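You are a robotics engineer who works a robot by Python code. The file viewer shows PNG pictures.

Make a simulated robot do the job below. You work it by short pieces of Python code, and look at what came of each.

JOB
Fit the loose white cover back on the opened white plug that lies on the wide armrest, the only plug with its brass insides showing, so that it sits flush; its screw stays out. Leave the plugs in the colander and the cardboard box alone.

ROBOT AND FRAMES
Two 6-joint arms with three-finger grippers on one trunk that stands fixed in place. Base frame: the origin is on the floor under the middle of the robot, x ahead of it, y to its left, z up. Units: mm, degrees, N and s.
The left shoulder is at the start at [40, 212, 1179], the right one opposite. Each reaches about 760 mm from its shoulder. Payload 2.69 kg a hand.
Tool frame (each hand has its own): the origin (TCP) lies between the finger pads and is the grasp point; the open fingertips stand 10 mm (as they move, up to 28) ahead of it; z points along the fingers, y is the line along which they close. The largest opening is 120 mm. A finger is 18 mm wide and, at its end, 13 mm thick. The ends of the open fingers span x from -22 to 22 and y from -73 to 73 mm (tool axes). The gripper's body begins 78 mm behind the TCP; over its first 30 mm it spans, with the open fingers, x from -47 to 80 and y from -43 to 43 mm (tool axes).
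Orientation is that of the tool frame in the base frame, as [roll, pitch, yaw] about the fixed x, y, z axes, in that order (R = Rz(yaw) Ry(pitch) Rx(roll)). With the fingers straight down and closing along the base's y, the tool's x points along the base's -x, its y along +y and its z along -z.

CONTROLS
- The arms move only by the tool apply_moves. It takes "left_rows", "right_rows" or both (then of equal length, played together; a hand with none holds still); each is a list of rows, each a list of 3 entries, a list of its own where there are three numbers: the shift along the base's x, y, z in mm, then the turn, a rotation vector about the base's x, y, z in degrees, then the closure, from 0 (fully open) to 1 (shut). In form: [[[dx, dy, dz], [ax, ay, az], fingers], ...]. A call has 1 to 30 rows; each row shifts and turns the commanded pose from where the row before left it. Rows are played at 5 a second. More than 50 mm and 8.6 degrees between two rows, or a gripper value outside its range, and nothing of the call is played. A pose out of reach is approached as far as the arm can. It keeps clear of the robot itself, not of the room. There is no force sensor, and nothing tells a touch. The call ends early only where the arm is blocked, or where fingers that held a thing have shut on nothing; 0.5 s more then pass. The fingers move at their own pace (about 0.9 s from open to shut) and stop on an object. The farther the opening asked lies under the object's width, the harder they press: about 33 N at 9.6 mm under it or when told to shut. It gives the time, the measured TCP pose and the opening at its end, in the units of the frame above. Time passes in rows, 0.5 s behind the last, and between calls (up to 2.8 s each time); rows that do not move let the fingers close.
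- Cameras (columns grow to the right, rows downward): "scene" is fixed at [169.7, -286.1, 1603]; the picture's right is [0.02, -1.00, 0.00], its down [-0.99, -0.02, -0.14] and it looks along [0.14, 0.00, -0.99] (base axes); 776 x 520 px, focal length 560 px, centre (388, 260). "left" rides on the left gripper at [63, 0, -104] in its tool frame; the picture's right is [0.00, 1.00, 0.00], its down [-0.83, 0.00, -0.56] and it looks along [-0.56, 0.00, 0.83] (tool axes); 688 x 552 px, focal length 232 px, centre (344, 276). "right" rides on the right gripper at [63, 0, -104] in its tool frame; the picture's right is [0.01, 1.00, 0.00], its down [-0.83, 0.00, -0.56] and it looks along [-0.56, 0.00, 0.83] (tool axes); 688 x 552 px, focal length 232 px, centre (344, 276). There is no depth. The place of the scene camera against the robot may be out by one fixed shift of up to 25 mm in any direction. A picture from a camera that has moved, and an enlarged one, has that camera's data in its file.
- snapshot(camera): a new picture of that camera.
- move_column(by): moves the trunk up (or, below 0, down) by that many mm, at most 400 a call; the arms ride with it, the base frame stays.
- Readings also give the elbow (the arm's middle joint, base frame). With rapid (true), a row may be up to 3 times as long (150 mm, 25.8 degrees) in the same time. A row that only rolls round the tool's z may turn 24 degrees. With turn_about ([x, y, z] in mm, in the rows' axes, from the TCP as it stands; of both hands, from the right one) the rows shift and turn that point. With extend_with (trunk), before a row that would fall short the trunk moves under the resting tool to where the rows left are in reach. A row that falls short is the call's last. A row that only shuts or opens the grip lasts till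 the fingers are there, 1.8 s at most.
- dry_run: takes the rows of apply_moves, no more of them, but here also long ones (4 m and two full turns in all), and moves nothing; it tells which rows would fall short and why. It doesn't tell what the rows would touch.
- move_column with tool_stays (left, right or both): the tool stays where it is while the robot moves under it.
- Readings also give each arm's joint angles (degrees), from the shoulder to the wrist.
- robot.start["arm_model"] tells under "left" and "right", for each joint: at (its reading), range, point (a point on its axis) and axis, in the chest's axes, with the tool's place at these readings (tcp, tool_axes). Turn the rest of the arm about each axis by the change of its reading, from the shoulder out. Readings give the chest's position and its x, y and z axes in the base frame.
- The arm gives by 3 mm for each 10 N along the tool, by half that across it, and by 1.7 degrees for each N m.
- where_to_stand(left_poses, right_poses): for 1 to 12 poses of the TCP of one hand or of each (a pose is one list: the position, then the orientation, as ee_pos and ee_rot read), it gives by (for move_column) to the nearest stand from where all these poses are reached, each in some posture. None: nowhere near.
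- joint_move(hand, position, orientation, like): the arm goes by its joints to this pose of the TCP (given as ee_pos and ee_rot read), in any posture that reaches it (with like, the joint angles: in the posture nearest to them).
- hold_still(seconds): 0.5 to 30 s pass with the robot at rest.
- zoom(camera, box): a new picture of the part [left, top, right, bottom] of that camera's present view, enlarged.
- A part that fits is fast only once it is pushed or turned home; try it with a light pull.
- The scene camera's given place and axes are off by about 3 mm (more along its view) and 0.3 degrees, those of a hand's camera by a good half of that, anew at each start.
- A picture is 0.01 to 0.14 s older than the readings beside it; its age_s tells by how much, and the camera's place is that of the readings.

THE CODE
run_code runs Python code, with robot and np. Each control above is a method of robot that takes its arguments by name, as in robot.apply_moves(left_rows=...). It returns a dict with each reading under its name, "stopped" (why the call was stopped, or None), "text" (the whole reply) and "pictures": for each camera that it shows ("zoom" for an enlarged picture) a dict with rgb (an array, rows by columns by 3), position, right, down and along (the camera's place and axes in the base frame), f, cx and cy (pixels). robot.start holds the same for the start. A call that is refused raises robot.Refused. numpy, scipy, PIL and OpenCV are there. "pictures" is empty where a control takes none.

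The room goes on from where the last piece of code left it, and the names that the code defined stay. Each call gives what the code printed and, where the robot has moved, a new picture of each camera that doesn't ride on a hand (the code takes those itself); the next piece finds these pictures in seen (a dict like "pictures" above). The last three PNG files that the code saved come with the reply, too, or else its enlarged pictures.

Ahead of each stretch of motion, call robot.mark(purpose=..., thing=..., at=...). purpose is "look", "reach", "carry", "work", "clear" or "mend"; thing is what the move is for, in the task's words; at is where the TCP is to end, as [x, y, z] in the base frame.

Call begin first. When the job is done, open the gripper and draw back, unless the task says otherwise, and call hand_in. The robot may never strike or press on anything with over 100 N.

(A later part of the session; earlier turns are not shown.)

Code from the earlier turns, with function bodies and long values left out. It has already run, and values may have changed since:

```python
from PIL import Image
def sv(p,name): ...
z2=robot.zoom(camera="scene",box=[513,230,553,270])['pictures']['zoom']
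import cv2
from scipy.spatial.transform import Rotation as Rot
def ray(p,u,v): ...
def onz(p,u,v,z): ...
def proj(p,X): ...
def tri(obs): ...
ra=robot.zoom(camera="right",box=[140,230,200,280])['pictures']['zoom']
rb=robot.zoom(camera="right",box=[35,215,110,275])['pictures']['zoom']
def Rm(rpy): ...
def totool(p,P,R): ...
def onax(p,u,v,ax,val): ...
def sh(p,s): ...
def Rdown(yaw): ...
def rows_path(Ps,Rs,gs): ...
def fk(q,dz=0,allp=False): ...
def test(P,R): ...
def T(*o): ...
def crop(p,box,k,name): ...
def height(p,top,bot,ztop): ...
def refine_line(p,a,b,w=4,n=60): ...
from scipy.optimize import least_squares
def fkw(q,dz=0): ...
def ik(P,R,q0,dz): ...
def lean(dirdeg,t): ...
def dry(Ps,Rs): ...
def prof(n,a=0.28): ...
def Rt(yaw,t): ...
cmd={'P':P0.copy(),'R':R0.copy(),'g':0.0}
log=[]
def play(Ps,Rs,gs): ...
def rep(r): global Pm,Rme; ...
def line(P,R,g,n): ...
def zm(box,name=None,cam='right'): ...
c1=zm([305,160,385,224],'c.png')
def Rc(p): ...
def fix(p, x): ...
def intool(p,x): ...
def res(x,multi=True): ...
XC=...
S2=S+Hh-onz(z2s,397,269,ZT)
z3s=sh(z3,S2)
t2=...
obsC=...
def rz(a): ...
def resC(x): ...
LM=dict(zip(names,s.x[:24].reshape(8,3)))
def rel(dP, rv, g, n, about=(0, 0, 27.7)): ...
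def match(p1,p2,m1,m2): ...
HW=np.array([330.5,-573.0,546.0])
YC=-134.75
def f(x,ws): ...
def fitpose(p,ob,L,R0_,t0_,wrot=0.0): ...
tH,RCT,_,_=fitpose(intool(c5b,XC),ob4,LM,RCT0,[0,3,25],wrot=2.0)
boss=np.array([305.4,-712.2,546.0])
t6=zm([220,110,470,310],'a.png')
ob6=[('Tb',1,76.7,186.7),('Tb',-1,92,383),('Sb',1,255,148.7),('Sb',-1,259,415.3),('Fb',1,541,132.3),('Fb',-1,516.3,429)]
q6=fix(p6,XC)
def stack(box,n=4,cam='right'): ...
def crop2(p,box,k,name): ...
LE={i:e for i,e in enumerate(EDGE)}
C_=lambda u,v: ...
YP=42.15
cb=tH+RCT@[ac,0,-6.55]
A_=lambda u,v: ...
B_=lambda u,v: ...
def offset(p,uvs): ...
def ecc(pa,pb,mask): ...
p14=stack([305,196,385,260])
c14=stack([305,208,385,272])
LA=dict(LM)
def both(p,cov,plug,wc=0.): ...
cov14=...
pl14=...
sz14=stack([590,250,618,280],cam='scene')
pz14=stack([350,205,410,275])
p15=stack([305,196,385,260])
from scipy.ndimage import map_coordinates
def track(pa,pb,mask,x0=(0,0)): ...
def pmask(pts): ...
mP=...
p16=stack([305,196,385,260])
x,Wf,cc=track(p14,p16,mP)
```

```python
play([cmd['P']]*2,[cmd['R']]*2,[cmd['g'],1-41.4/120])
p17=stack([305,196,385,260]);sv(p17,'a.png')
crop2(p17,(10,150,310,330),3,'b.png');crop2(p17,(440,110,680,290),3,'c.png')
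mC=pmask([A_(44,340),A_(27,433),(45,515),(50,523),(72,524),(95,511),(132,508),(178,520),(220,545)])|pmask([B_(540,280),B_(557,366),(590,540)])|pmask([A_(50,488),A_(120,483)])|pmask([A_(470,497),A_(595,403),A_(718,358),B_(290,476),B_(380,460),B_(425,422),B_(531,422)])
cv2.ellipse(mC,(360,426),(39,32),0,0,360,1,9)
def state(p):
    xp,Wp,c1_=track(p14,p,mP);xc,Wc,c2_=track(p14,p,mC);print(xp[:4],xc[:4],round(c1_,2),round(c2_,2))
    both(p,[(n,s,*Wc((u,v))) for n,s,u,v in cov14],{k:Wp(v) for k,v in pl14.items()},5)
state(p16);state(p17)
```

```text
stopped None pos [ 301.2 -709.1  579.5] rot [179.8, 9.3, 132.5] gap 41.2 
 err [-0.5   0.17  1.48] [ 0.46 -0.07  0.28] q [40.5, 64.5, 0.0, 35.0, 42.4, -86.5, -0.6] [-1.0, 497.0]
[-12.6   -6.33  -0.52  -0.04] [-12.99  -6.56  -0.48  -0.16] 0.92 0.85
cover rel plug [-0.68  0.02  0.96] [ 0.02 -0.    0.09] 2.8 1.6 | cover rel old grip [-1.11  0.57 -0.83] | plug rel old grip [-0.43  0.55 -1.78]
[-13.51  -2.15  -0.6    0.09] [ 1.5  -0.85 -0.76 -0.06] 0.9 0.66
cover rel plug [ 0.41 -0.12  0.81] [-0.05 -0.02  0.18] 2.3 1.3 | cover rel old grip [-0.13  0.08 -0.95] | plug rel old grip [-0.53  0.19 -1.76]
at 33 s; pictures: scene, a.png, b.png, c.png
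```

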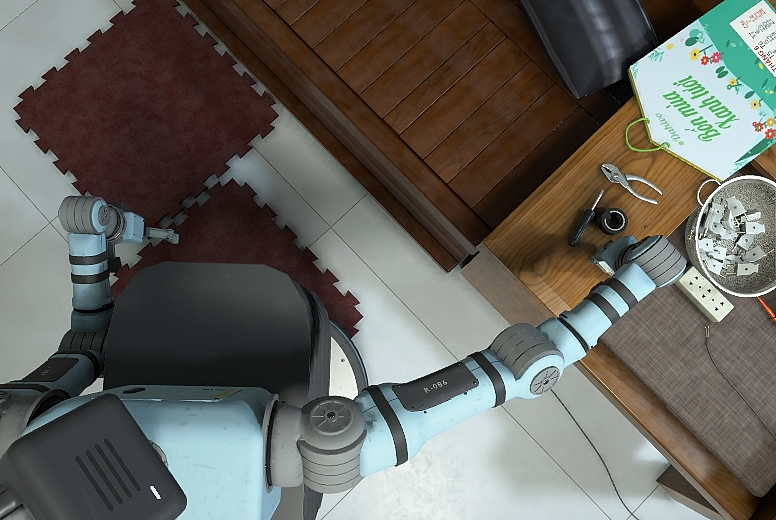

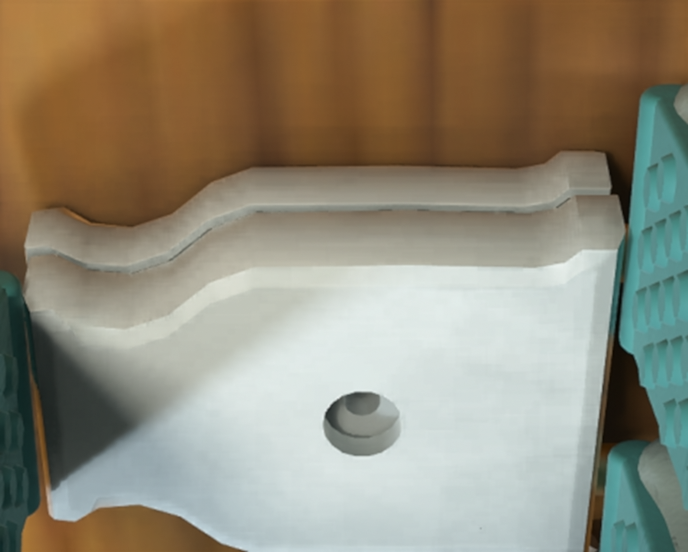

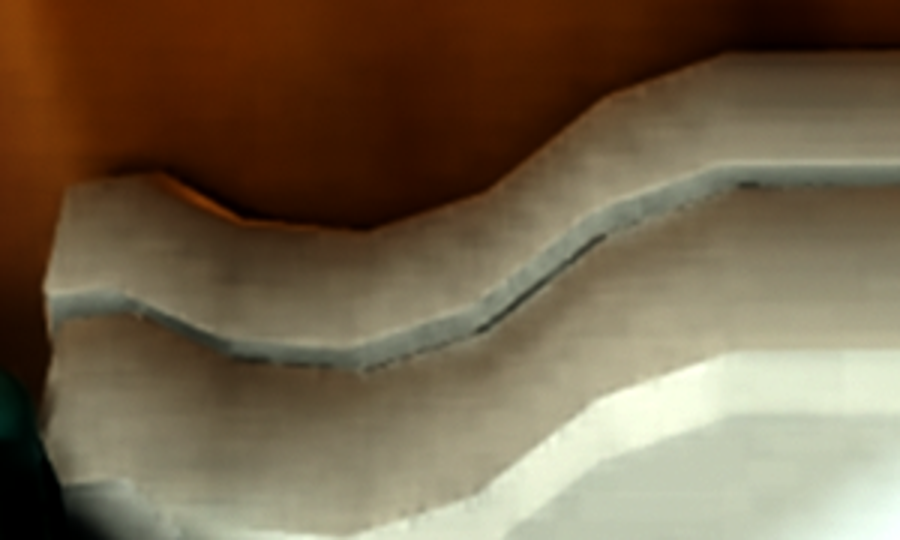

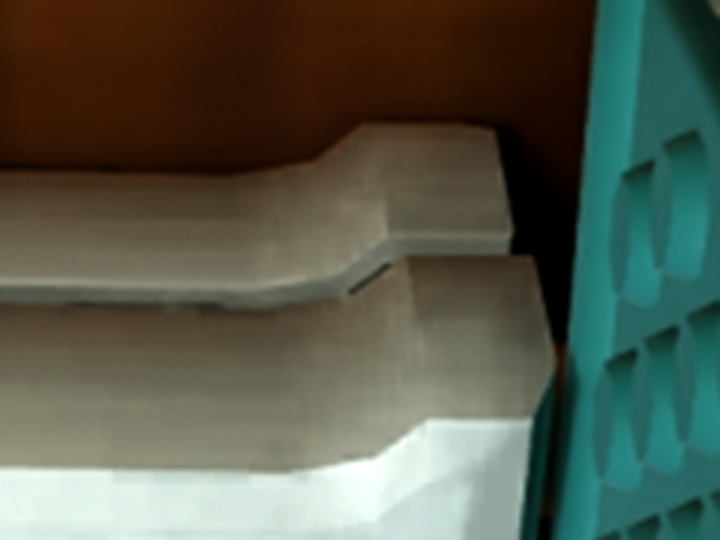

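```python
for cP,cR,r in log[-14:]:
    dz=-306-r['trunk travel left (down, up)'][0]
    print(cP,np.array(r['right_ee_pos']),fkw(r['right_joint angles'],dz)[0],r['chest position'],r['chest axes'][2],r['left_ee_pos'])
def rect(p,z,rng=45,k=4,c=(0,0)):
    a=np.arange(-rng,rng,1/k);X,Y=np.meshgrid(a+c[0],a+c[1]);uv=proj(p,np.stack([X,Y,np.full_like(X,z)],-1))-.5
    return cv2.remap(p['rgb'],uv[...,0].astype(np.float32),uv[...,1].astype(np.float32),cv2.INTER_LINEAR)
def incover(p,ob,pp):
    t,R,_,_=fitpose(p,ob,LM,rz(YC),HW,wrot=np.array([20,20,0]));return totool(pp,t,R)
vA=incover(obsC[3][0],obsC[3][1],fix(ra,XC));vB=incover(obsC[0][0],obsC[0][1],fix(t2,XC));vC=incover(obsC[1][0],obsC[1][1],fix(c1,XC))
def woodcorr(v1,v2,zs,rng=45):
    out=[]
    for z in zs:
        ims=[rect(v,z,rng).astype(np.float32) for v in(v1,v2)]
        m=np.ones(ims[0].shape[:2],bool)
        for im in ims: m&=(im[...,0]>1.7*im[...,2])&(im[...,0]>80)
        m=cv2.erode(m.astype(np.uint8),np.ones((25,25)))>0
        hp=[cv2.GaussianBlur(np.log(im[...,0]+5),(0,0),1.5)-cv2.GaussianBlur(np.log(im[...,0]+5),(0,0),5) for im in ims]
        out.append(np.corrcoef(hp[0][m],hp[1][m])[0,1])
    return np.array(out)
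zs=np.arange(-9.5,-4.4,.5);print(zs)
for a_,b_ in((vA,vB),(vA,vC),(vB,vC)):print(woodcorr(a_,b_,zs))
Image.fromarray(np.hstack([rect(v,-6.55) for v in(vA,vB,vC)])).save('a.png')
```

```text
[ 334.93 -576.45  570.16] [ 336.5 -575.5  571.9] [ 335.93 -576.49  572.12] [-14.5, -19.3, 912.7] [-0.016, -0.0207, 0.9997] [352.1, 214.7, 488.7]
[ 334.93 -576.45  584.16] [ 337.6 -574.7  584.3] [ 336.64 -575.29  585.75] [-14.6, -19.5, 913.1] [-0.0152, -0.0217, 0.9996] [352.1, 214.8, 488.7]
[ 298.51 -710.37  629.54] [ 298.1 -710.7  629. ] [ 297.45 -710.64  631.16] [-14.7, -20.0, 913.1] [-0.0153, -0.0223, 0.9996] [352.1, 214.6, 488.8]
[ 299.08 -709.67  594.55] [ 298.9 -712.   596.1] [ 298.52 -710.54  596.68] [-14.2, -19.5, 880.5] [-0.0155, -0.0221, 0.9996] [352.4, 215.2, 456.6]
[ 299.87 -708.34  579.22] [ 300.1 -708.9  580.1] [ 299.46 -709.22  581.96] [-14.0, -19.6, 880.5] [-0.0152, -0.0222, 0.9996] [352.4, 215.2, 456.2]
[ 299.55 -708.79  575.32] [ 298.5 -710.6  578.3] [ 299.03 -710.52  577.77] [-14.5, -17.3, 879.3] [-0.0161, -0.0204, 0.9997] [352.4, 214.5, 457.4]
[ 300.22 -708.79  573.92] [ 298.9 -710.7  578.1] [ 299.91 -710.07  576.65] [-14.6, -17.1, 879.4] [-0.0164, -0.0201, 0.9997] [352.4, 214.2, 457.1]
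[ 300.84 -709.04  569.92] [ 299.7 -709.   578.5] [ 300.29 -711.74  574.2 ] [-14.8, -14.7, 879.4] [-0.0177, -0.0171, 0.9997] [352.2, 215.7, 454.2]
[ 300.28 -708.87  579.92] [ 300.6 -710.   581.4] [ 299.82 -708.8   582.16] [-13.3, -19.7, 880.9] [-0.0153, -0.0221, 0.9996] [350.8, 214.5, 455.9]
[ 300.75 -709.86  577.72] [ 301.5 -709.7  579.2] [ 299.86 -709.58  579.4 ] [-13.2, -19.8, 880.9] [-0.0153, -0.0222, 0.9996] [350.8, 214.5, 455.9]
[ 301.07 -709.84  577.42] [ 301.6 -711.1  577.9] [ 300.48 -710.62  579.28] [-13.2, -19.7, 880.9] [-0.0152, -0.0221, 0.9996] [350.8, 214.5, 455.9]
[ 301.33 -709.61  577.92] [ 301.5 -710.8  578.3] [ 299.94 -710.16  579.33] [-13.2, -19.7, 880.9] [-0.0152, -0.0221, 0.9996] [350.8, 214.5, 455.8]
[ 301.7  -709.27  578.02] [ 301.4 -710.2  578.7] [ 301.19 -709.7   580.1 ] [-13.2, -19.7, 880.9] [-0.0152, -0.0221, 0.9996] [350.8, 214.5, 455.8]
[ 301.7  -709.27  578.02] [ 301.2 -709.1  579.5] [ 300.43 -709.51  579.68] [-13.2, -19.7, 880.9] [-0.0152, -0.022, 0.9996] [350.8, 214.6, 455.8]
[-9.5 -9.  -8.5 -8.  -7.5 -7.  -6.5 -6.  -5.5 -5.  -4.5]
[0.57 0.57 0.57 0.55 0.51 0.47 0.41 0.35 0.33 0.27 0.23]
[0.38 0.52 0.65 0.75 0.8  0.8  0.75 0.64 0.49 0.34 0.2 ]
[0.79 0.83 0.86 0.89 0.9  0.9  0.9  0.88 0.86 0.83 0.8 ]
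at 33 s; pictures: a.png
```

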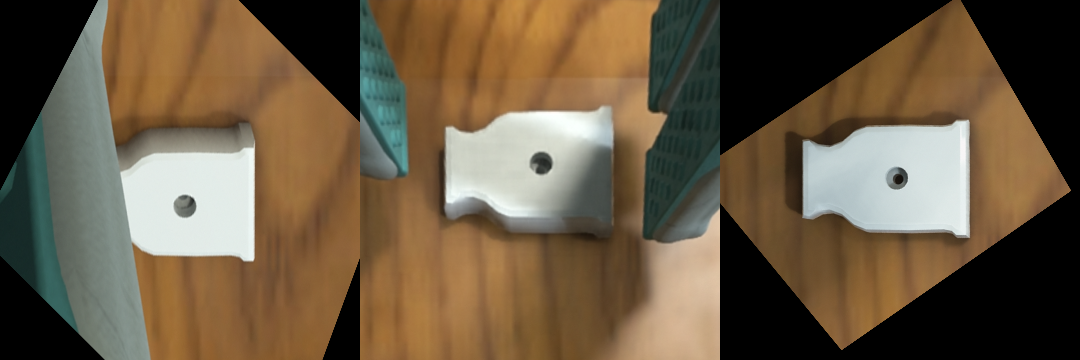

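```python
g=1-31/120
Pn=cmd['P']+rz(YP)@[-.5,.05,0]
play([cmd['P'],cmd['P'],Pn],[cmd['R']]*3,[cmd['g'],g,g])
p18=stack([305,196,385,260]);sv(p18,'a.png');state(p18)
crop2(p18,(10,150,310,330),3,'b.png');crop2(p18,(440,110,680,290),3,'c.png')
for dz,db,dl in ((-10,0,0),(-14,0,0),(-18,0,0),(-14,0,.5),(-18,0,.5),(-18,0,1),(-22,0,1)):
    path=rel(rz(YP)@[0,db,dz],rz(YP)@[-dl,0,0],g,3,about=cb)
    print(dz,db,dl,Rot.from_matrix(path[1][-1]).as_euler('xyz',degrees=True),robot.dry_run(right_rows=rows_path(*path))['text'])
```

```text
stopped None pos [ 300.9 -709.5  580. ] rot [179.7, 9.1, 132.3] gap 40.9 
 err [-0.39  0.07  1.98] [ 0.67 -0.01  0.09] q [40.7, 64.5, 0.0, 34.8, 42.3, -86.5, -0.8] [-1.0, 497.0]
[-8.67 -6.02 -0.85 -0.03] [ 4.32 -3.27 -0.38  0.04] 0.83 0.58
cover rel plug [0.2  0.21 1.66] [-0.04 -0.04 -0.04] 2.2 1.3 | cover rel old grip [ 0.04  0.43 -0.63] | plug rel old grip [-0.16  0.22 -2.28]
-10 0 0 [-179.83    9.59  132.29] every row is in reach
-14 0 0 [-179.83    9.59  132.29] every row is in reach
-18 0 0 [-179.83    9.59  132.29] every row is in reach
-14 0 0.5 [-179.83   10.09  132.29] every row is in reach
-18 0 0.5 [-179.83   10.09  132.29] every row is in reach
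-18 0 1 [-179.83   10.59  132.29] every row is in reach
-22 0 1 [-179.83   10.59  132.29] every row is in reach
at 34 s; pictures: scene, a.png, b.png, c.png
```

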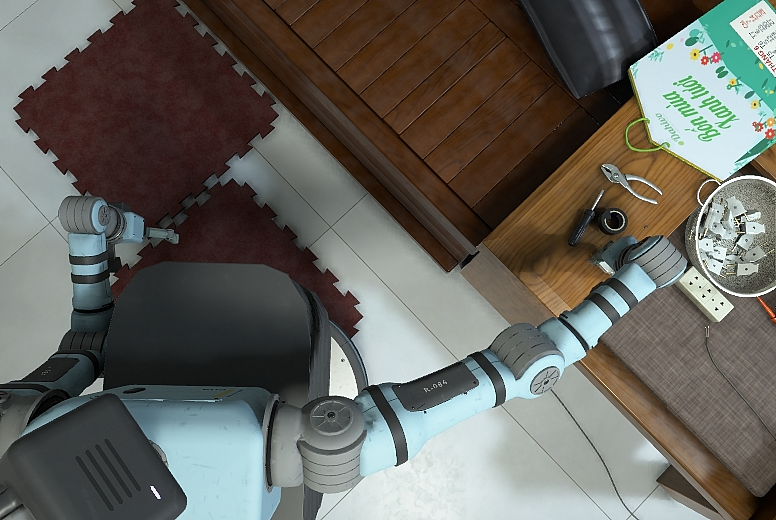

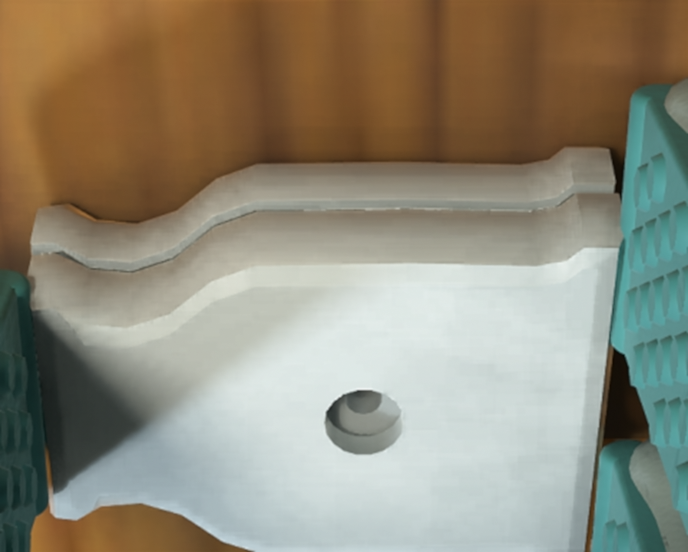

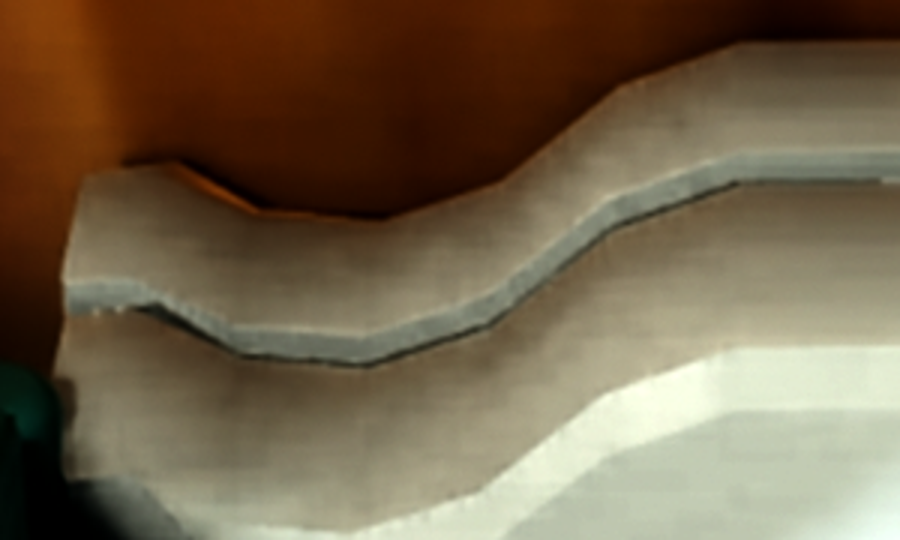

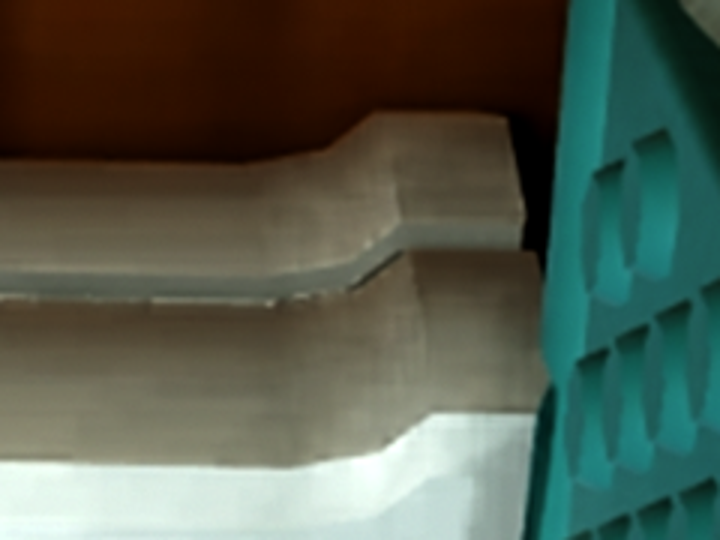

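```python
robot.mark(purpose="work",thing="press the white cover home on the opened plug",at=[301,-710,578])
play(*rel([0,0,-3.0],[0,0,0],cmd['g'],4,about=cb))
p19=stack([305,196,385,260]);sv(p19,'a.png');state(p19);print(log[-1][2]['chest axes'][2])
crop2(p19,(10,150,310,330),3,'b.png');crop2(p19,(440,110,680,290),3,'c.png')
```

```text
stopped None pos [ 301.1 -711.   579.5] rot [179.8, 8.9, 132.5] gap 40.9 
 err [-0.19 -1.43  4.48] [0.76 0.2  0.27] q [43.1, 63.9, 0.0, 32.2, 40.2, -86.1, -2.3] [-1.0, 497.0]
[-3.4  -2.93 -0.78  0.02] [ 4.3  -3.22 -0.37  0.04] 0.8 0.58
cover rel plug [-0.15  0.31  1.44] [-0.02 -0.02 -0.  ] 2.3 1.1 | cover rel old grip [ 0.03  0.46 -0.56] | plug rel old grip [ 0.18  0.15 -2.  ]
[-0.0158, -0.0202, 0.9997]
at 35 s; pictures: scene, a.png, b.png, c.png
```

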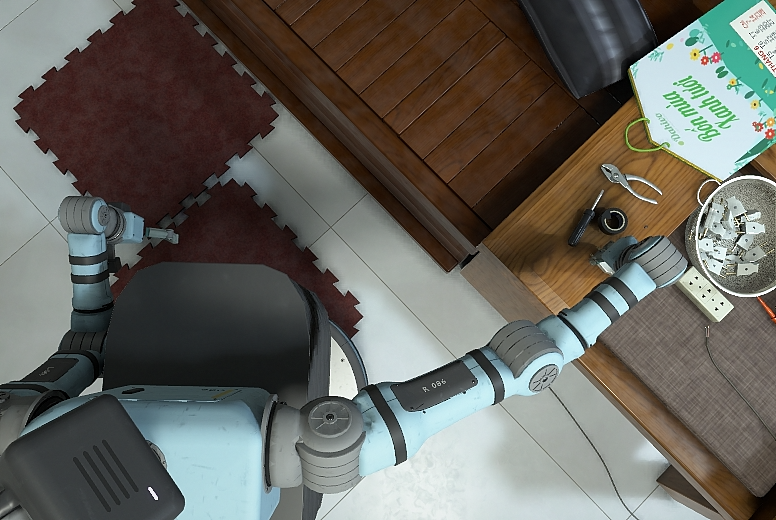

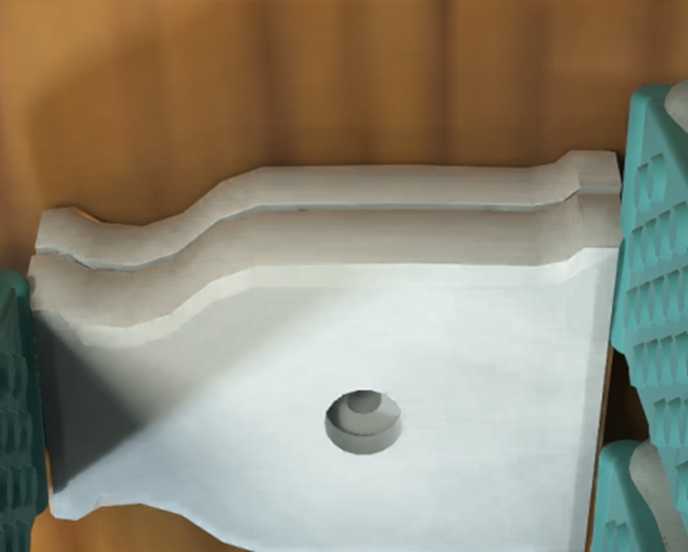

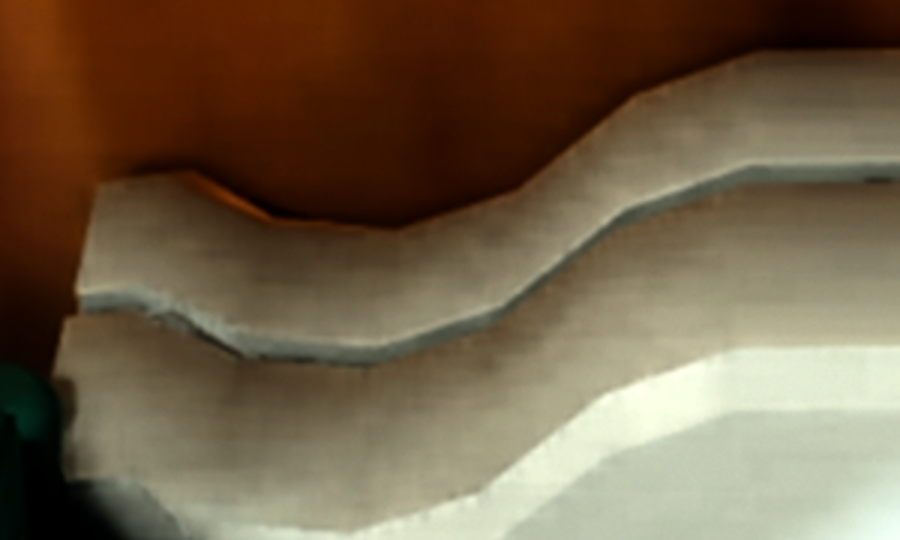

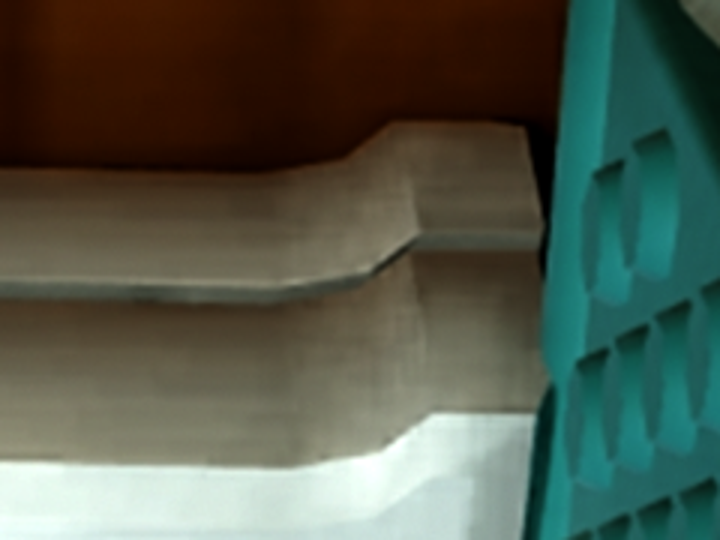

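```python
mC=pmask([(50,520),(72,524),(95,511),(132,508),(178,520),(220,545)])|pmask([A_(470,497),A_(595,403),A_(718,358),B_(290,476),B_(380,460),B_(425,422),B_(510,422)])
cv2.ellipse(mC,(360,426),(39,32),0,0,360,1,9)
path=rel([.8,-1.8,-10.0],[0,0,0],cmd['g'],8,about=cb)
d=robot.dry_run(right_rows=rows_path(*path))['text'];print(d)
if 'every row' in d:
    play(*path)
    p20=stack([305,196,385,260]);sv(p20,'a.png');state(p19);state(p20);print(log[-1][2]['chest axes'][2])
    crop2(p20,(10,150,310,330),3,'b.png');crop2(p20,(440,110,680,290),3,'c.png')
```

```text
every row is in reach
stopped None pos [ 300.1 -711.6  578.2] rot [179.7, 8.8, 132.2] gap 40.9 
 err [-1.99 -0.23 13.18] [ 0.9   0.19 -0.01] q [54.5, 61.3, 0.0, 18.8, 30.9, -81.1, -8.6] [-1.0, 497.0]
[-3.4  -2.93 -0.78  0.02] [ 2.72 -2.23 -0.81 -0.06] 0.8 0.94
cover rel plug [-0.22 -0.02  0.96] [-0.02 -0.01  0.1 ] 2.3 1.0 | cover rel old grip [-0.05  0.13 -1.04] | plug rel old grip [ 0.18  0.15 -2.  ]
[-5.34  3.11 -0.42 -0.35] [ 0.94 -0.29  0.11 -0.62] 0.81 0.83
cover rel plug [-0.18  0.57  1.47] [-0.03  0.    0.3 ] 2.2 1.1 | cover rel old grip [-0.03  0.68  0.22] | plug rel old grip [ 0.14  0.11 -1.24]
[-0.019, -0.0139, 0.9997]
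at 37 s; pictures: scene, a.png, b.png, c.png
```

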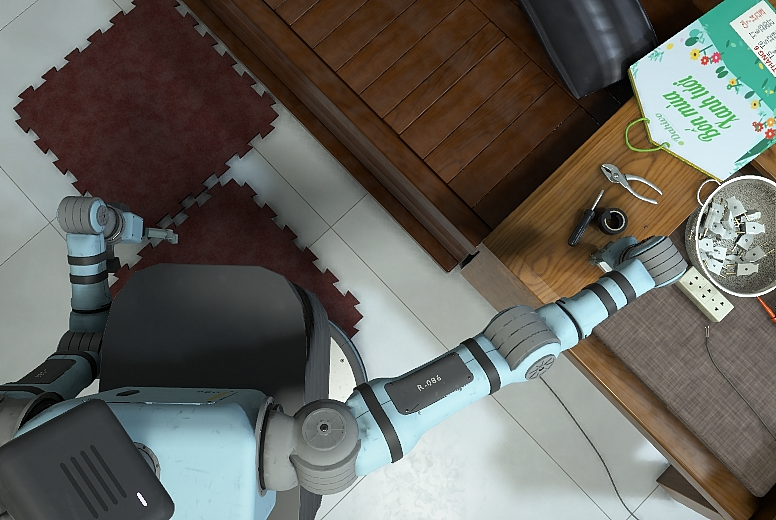

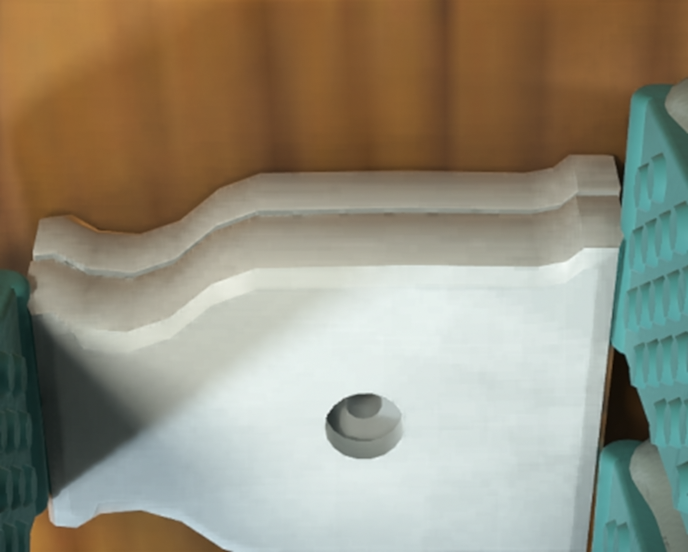

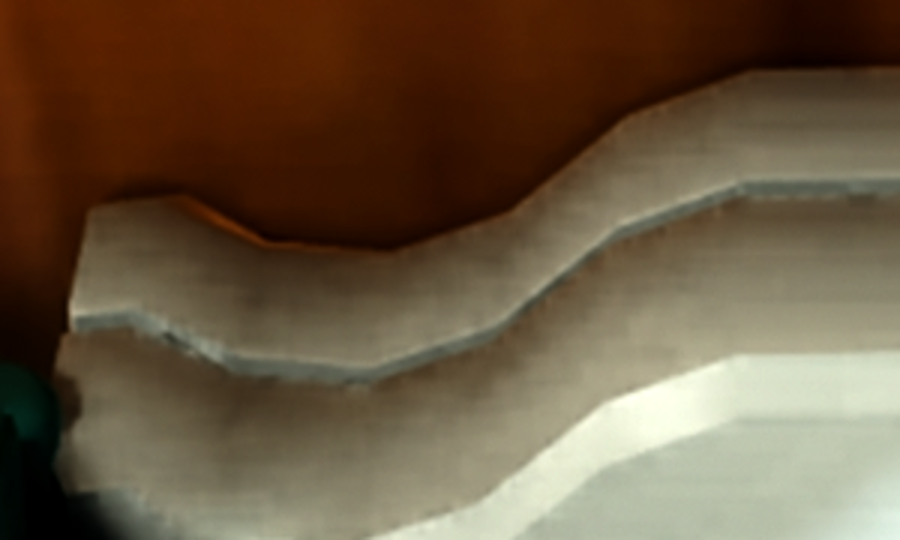

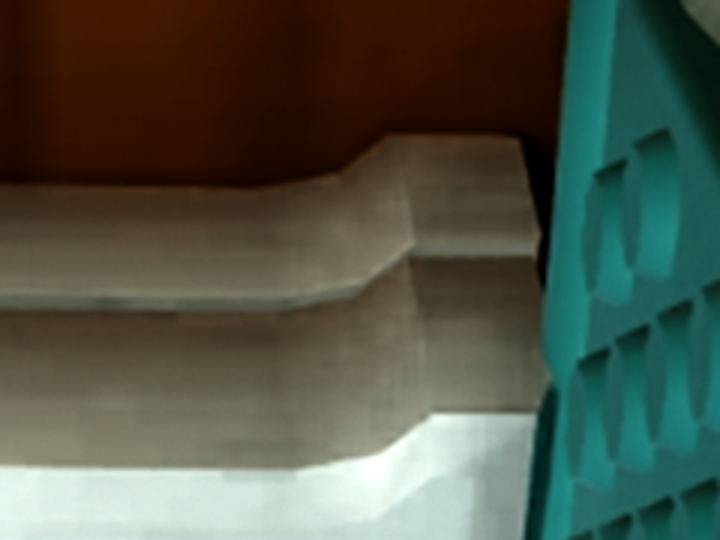

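```python
cov20=[(0,1,*A_(61,334)),(6,1,*B_(411,255)),(7,1,*B_(536,255)),('Ft',1,*B_(537,412)),('Tt',1,*A_(68,493)),('St',1,*A_(733,356)),('H',0,364.2,426),('Tt',-1,53,526)]
pl20={0:A_(69,316),1:A_(137,311),2:A_(370,368),5:A_(738,183),6:B_(413,245),7:B_(540,245),10:A_(89,208),12:A_(392,249),13:A_(511,211),14:A_(628,117),15:A_(751,72),16:B_(389,135),17:B_(520,137)}
both(p20,cov20,pl20)
c20=stack([305,208,385,272]);sv(c20,'a.png');sz20=stack([590,250,618,280],cam='scene');sv(sz20,'b.png')
crop2(p20,(20,380,420,552),2,'c.png')
```

```text
cover rel plug [-0.19 -0.13  0.58] [-1.12  0.94 -0.4 ] 3.1 1.7 | cover rel old grip [ 0.02  0.2  -0.46] | plug rel old grip [ 0.1   0.21 -1.04]
at 37 s; pictures: a.png, b.png, c.png
```

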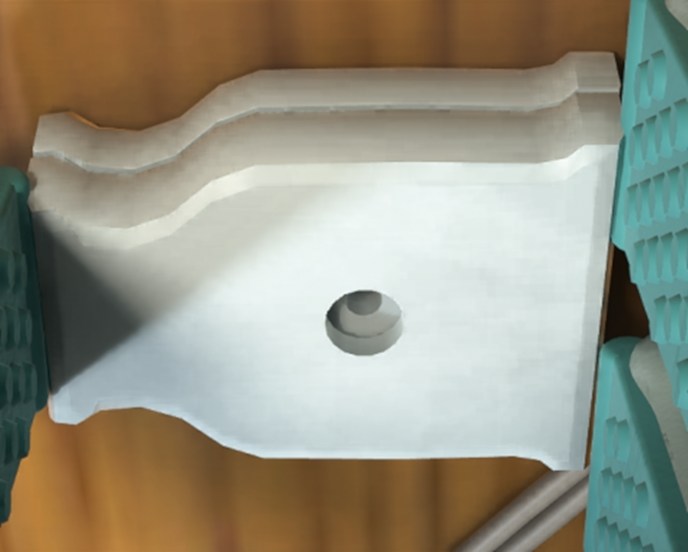

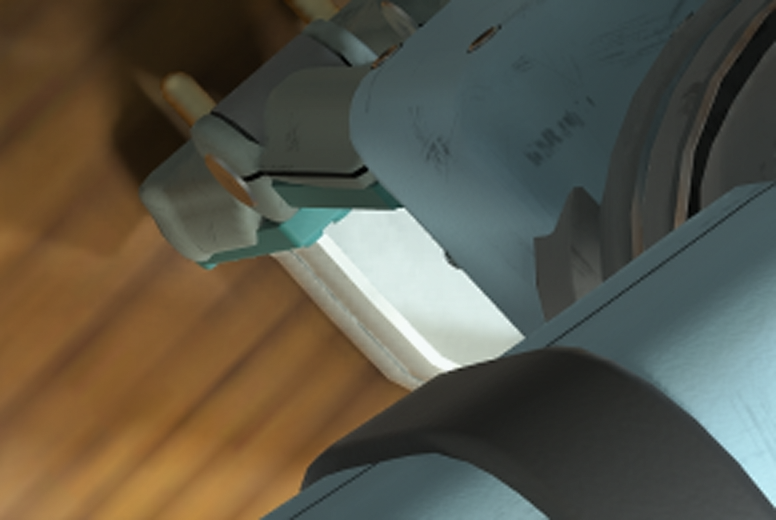

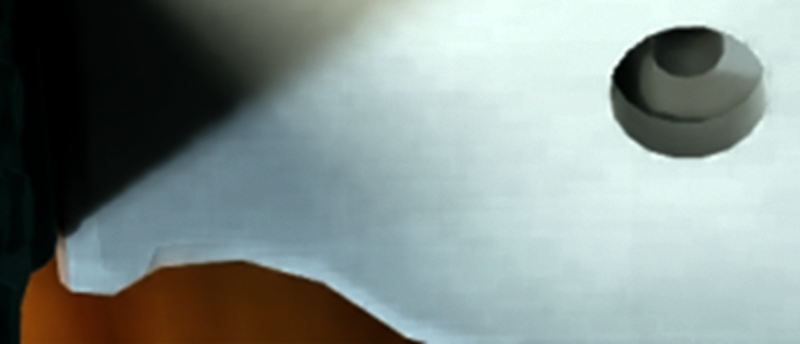

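```python
robot.mark(purpose="work",thing="check the white cover's fit with a light pull",at=[301,-710,581])
play(*rel([-.8,1.8,14.0],[0,0,0],cmd['g'],8,about=cb))
p21=stack([305,196,385,260]);sv(p21,'a.png');state(p21);print(log[-1][2]['chest axes'][2])
crop2(p21,(10,150,310,330),3,'b.png');crop2(p21,(440,110,680,290),3,'c.png')
```

```text
stopped None pos [ 302.5 -709.5  580.5] rot [-179.9, 9.1, 132.3] gap 40.9 
 err [1.21 0.07 1.48] [0.41 0.28 0.03] q [40.8, 64.5, 0.0, 35.3, 42.1, -86.9, -0.3] [-1.0, 497.0]
[-8.27 -7.62 -1.45  0.19] [ 1.1   0.02  0.1  -0.61] 0.76 0.83
cover rel plug [0.16 0.82 3.38] [-0.08  0.05  0.89] 2.2 1.7 | cover rel old grip [-0.03  0.7   0.26] | plug rel old grip [-0.2  -0.13 -3.12]
[-0.0154, -0.022, 0.9996]
at 39 s; pictures: scene, a.png, b.png, c.png
```

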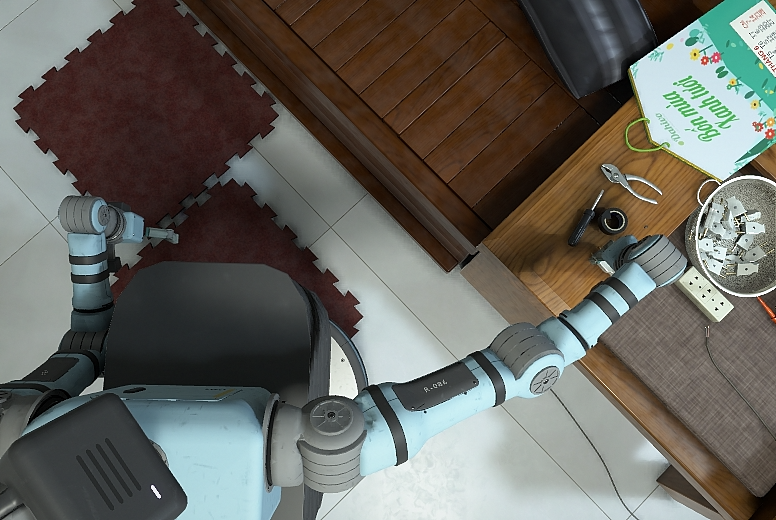

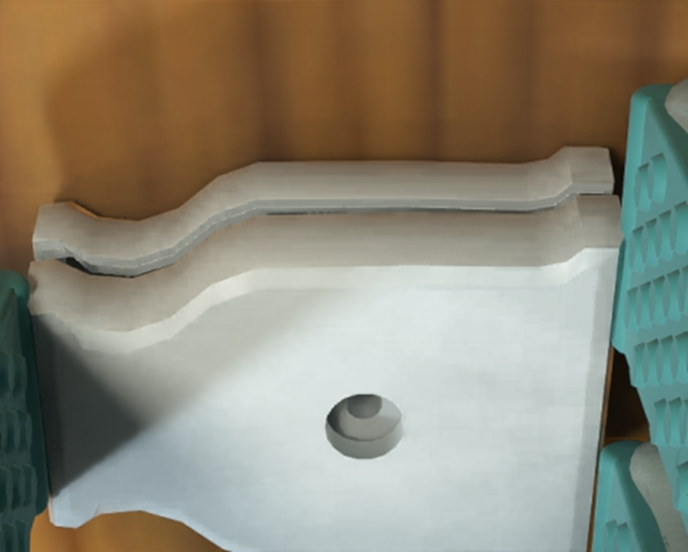

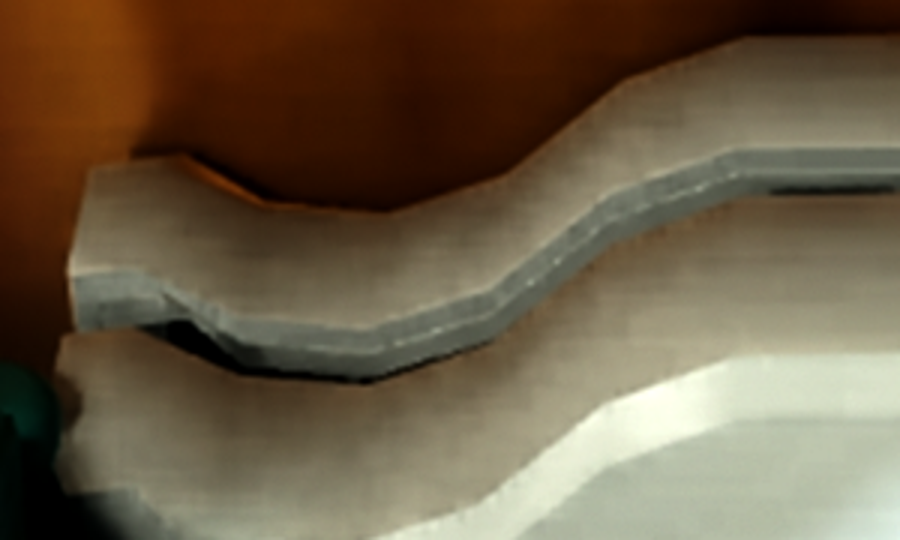

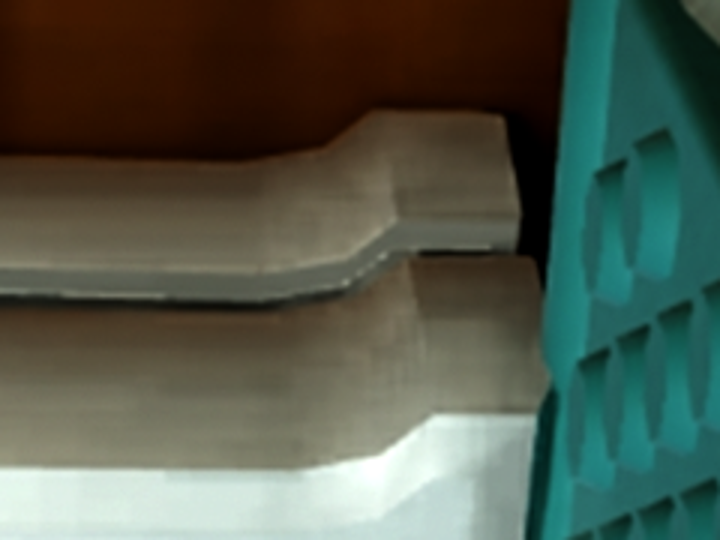

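```python
c21=stack([305,208,385,272]);sv(c21,'a.png')
pl21={0:A_(68,275),1:A_(139,270),2:A_(369,329),4:A_(607,197),5:A_(731,151),6:B_(399,219),7:B_(522,220),10:A_(90,169),12:A_(390,212),13:A_(507,175),14:A_(622,82),15:A_(745,38),16:B_(374,112),17:B_(503,116)}
cov21=[(0,1,*A_(61,335)),(1,1,*A_(132,326)),(2,1,*A_(368,384)),(6,1,*B_(411,256)),(7,1,*B_(536,256)),('Ft',1,*B_(537,413)),('Tt',1,*A_(68,494)),('St',1,*A_(733,357)),('H',0,364.2,426.3),('Tt',-1,53,526.3)]
both(p21,cov21,pl21)
# colour down the walls: plug bottom->rim, cover edge->top (p14: cover resting)
col=p14['rgb'][165:272,380:440].mean(1)
for y in range(0,107,4):print(y+165,col[y].round())
crop2(c21,(480,380,688,552),4,'b.png');crop2(ra,(270,120,540,360),3,'c.png')
```

```text
cover rel plug [0.12 0.08 2.53] [-1.59  1.1   0.06] 3.4 2.0 | cover rel old grip [ 0.02  0.15 -0.48] | plug rel old grip [-0.23 -0.11 -3.01]
165 [81. 54. 28.]
169 [116.  94.  72.]
173 [119. 104.  85.]
177 [128. 115.  97.]
181 [132. 122. 104.]
185 [139. 130. 113.]
189 [143. 136. 119.]
193 [149. 143. 128.]
197 [154. 149. 135.]
201 [159. 155. 141.]
205 [163. 163. 151.]
209 [132. 135. 125.]
213 [119. 107.  90.]
217 [126. 114.  98.]
221 [132. 122. 106.]
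225 [138. 131. 115.]
229 [144. 138. 122.]
233 [147. 143. 128.]
237 [155. 152. 137.]
241 [161. 159. 144.]
245 [166. 164. 150.]
249 [168. 166. 151.]
253 [171. 169. 154.]
257 [174. 173. 158.]
261 [177. 176. 161.]
265 [184. 185. 173.]
269 [226. 234. 229.]
at 39 s; pictures: a.png, b.png, c.png
```

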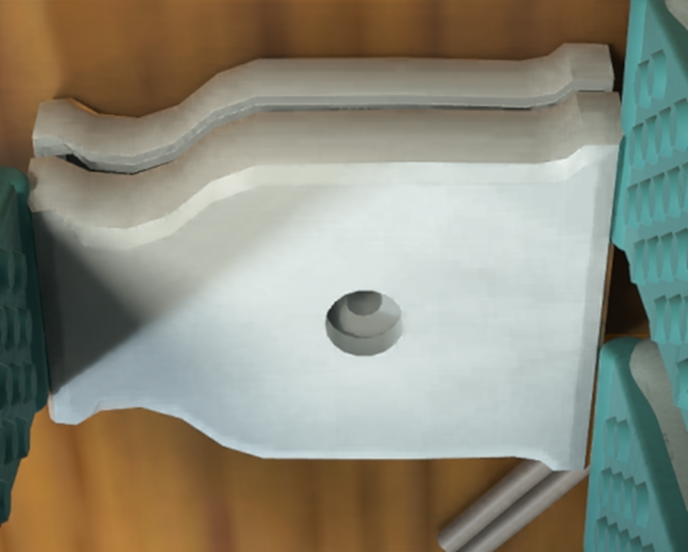

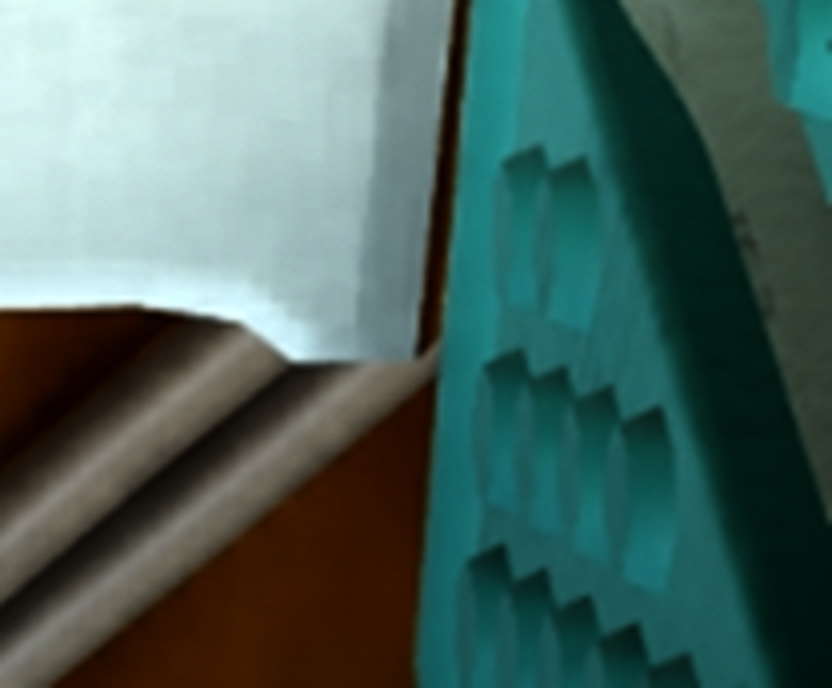

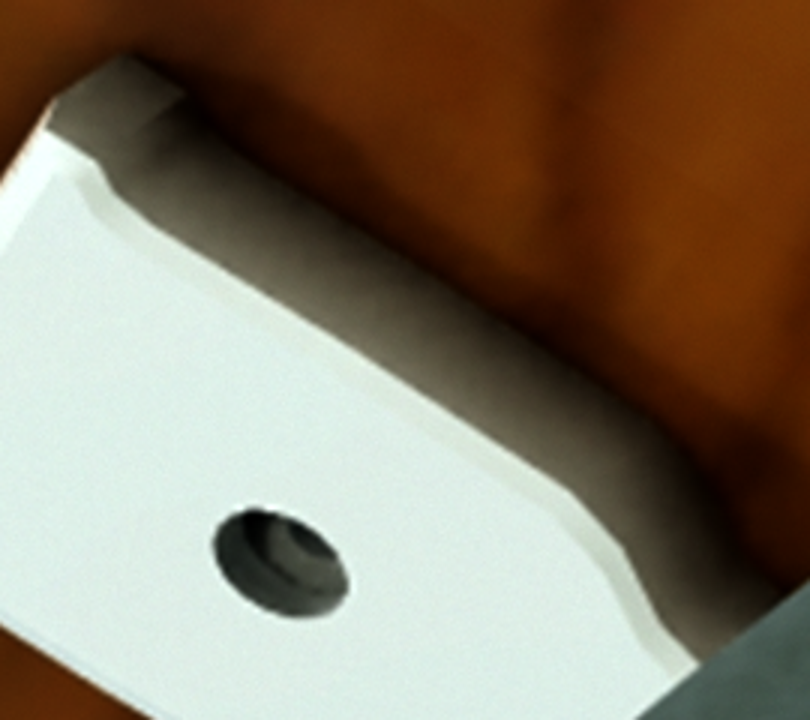

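```python
LP=dict(LM);LP['B']=np.array([.1,0,-6.55])
def inplug(p,ob,pp):
    t,R,_,c=fitpose(p,ob,LP,rz(YP),boss+[0,0,6.55],wrot=np.array([20,20,0]));print(t,c);return totool(pp,t,R)
w1=inplug(fix(rb,XC),[('B',0,301,258),('Tb',-1,107,190),('Tb',1,144,116),('Fb',-1,396,384),('Fb',1,458.5,277.5)],fix(rb,XC))
w2=inplug(q6,ob6+[('B',0,339,288)],fix(t6,XC))
w3=inplug(z3s,[('B',0,401,285),('Tb',-1,537,351),('Tb',1,457,426),('Fb',-1,391,152.5),('Fb',1,267.5,262)],z3s)
zs=-6.55-np.arange(4.5,10,.5);print(-zs-6.55)
for a_,b_ in((w1,w2),(w1,w3)):print(woodcorr(a_,b_,zs))
vS=incover(obsC[2][0],obsC[2][1],sh(z2,S2));zs=np.arange(-9.5,-4.4,.5);print(zs);print(woodcorr(vA,vS,zs));print(woodcorr(vB,vS,zs))
Image.fromarray(np.hstack([rect(v,-13.5) for v in(w1,w2,w3)])).save('a.png')
```

```text
[ 305.44 -712.41  552.42] 12.618886589344278
[ 305.46 -712.91  552.89] 4.41067179532623
[ 306.63 -715.39  544.22] 4.7170316541827315
[4.5 5.  5.5 6.  6.5 7.  7.5 8.  8.5 9.  9.5]
[ 0.37  0.6   0.8   0.93  0.94  0.84  0.65  0.4   0.14 -0.09 -0.28]
[0.37 0.54 0.7  0.83 0.9  0.91 0.86 0.75 0.61 0.45 0.28]
[-9.5 -9.  -8.5 -8.  -7.5 -7.  -6.5 -6.  -5.5 -5.  -4.5]
[0.71 0.78 0.84 0.89 0.93 0.95 0.94 0.9  0.84 0.77 0.69]
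[0.72 0.74 0.76 0.75 0.72 0.68 0.64 0.58 0.55 0.47 0.4 ]
at 39 s; pictures: a.png
```

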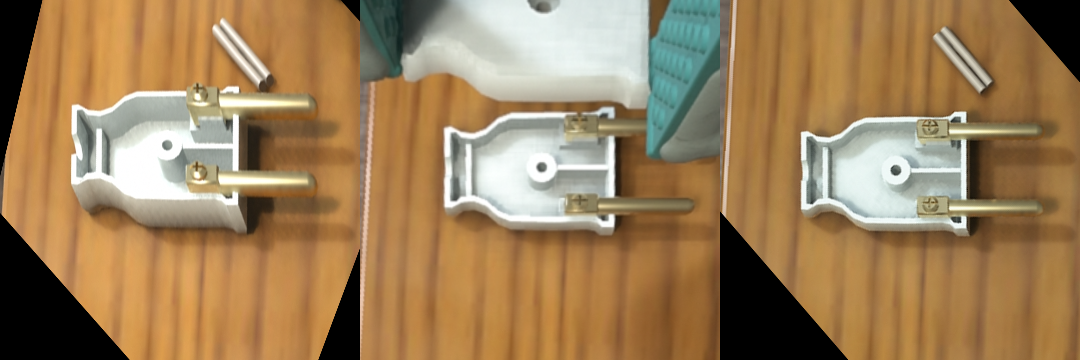

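```python
robot.mark(purpose="carry",thing="white cover back onto its seat on the opened plug",at=[301.3,-709.7,579.3])
play(*rel(rz(YP)@[.2,0,-1.3],[0,0,0],cmd['g'],3,about=cb))
p22=stack([305,196,385,260]);sv(p22,'a.png');print(log[-1][2]['chest axes'][2])
xp,Wp,c1_=track(p14,p22,mP);both(p22,cov21,{k:Wp(v) for k,v in pl14.items()})
crop2(p22,(10,150,310,330),3,'b.png');crop2(p22,(440,110,680,290),3,'c.png')
```

```text
stopped None pos [ 301.4 -710.6  580.1] rot [179.7, 9.1, 132.1] gap 40.9 
 err [-0.04 -1.16  2.38] [ 0.67 -0.01 -0.11] q [41.9, 64.2, 0.0, 33.9, 41.3, -86.6, -1.1] [-1.0, 497.0]
[-0.0153, -0.022, 0.9996]
cover rel plug [ 0.15 -0.21  1.77] [-1.44  0.82 -0.13] 2.3 2.0 | cover rel old grip [ 0.02  0.15 -0.48] | plug rel old grip [-0.22  0.2  -2.25]
at 40 s; pictures: scene, a.png, b.png, c.png
```

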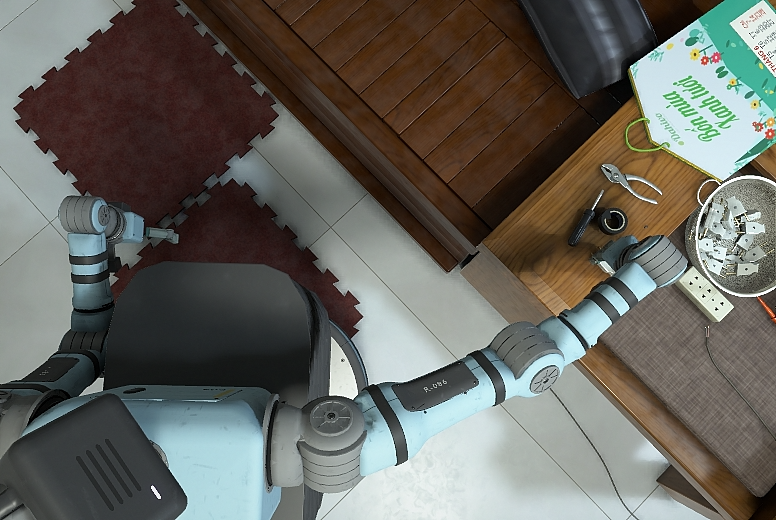

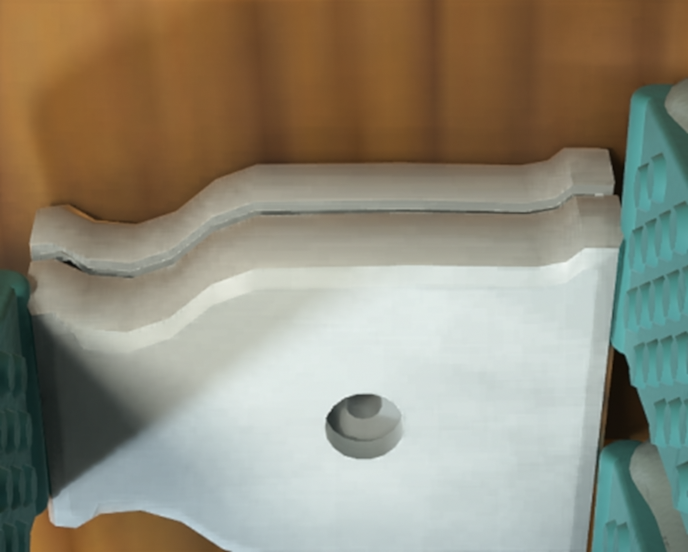

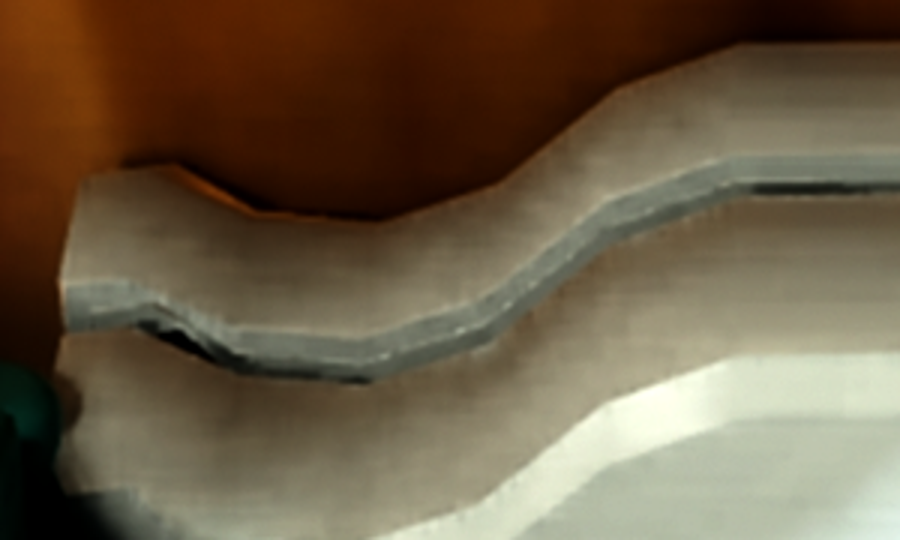

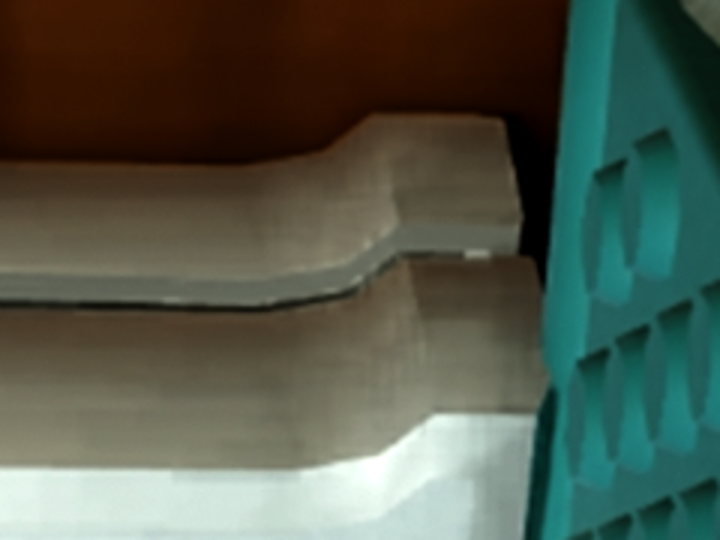

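```python
robot.mark(purpose="clear",thing="white cover on the plug",at=[301.4,-710,580])
play([cmd['P']]*2,[cmd['R']]*2,[cmd['g'],1-52/120])
p23=stack([305,196,385,260]);c23=stack([295,200,400,284]);sv(c23,'a.png');state(p23)
crop2(p23,(10,150,310,330),3,'b.png');crop2(p23,(440,110,680,290),3,'c.png')
```

```text
stopped None pos [ 301.1 -710.6  580. ] rot [179.7, 9.1, 132.1] gap 51.8 
 err [-0.34 -1.16  2.28] [ 0.67 -0.01 -0.11] q [41.5, 64.4, 0.0, 34.3, 41.7, -86.6, -0.9] [-1.0, 497.0]
[-8.87 -1.81 -0.86  0.11] [-0.1   1.12 -1.18 -0.27] 0.82 0.91
cover rel plug [ 0.02 -0.31  0.72] [-0.04 -0.02  0.45] 2.2 1.2 | cover rel old grip [-0.17 -0.31 -1.37] | plug rel old grip [-0.19 -0.01 -2.09]
at 41 s; pictures: scene, a.png, b.png, c.png
```

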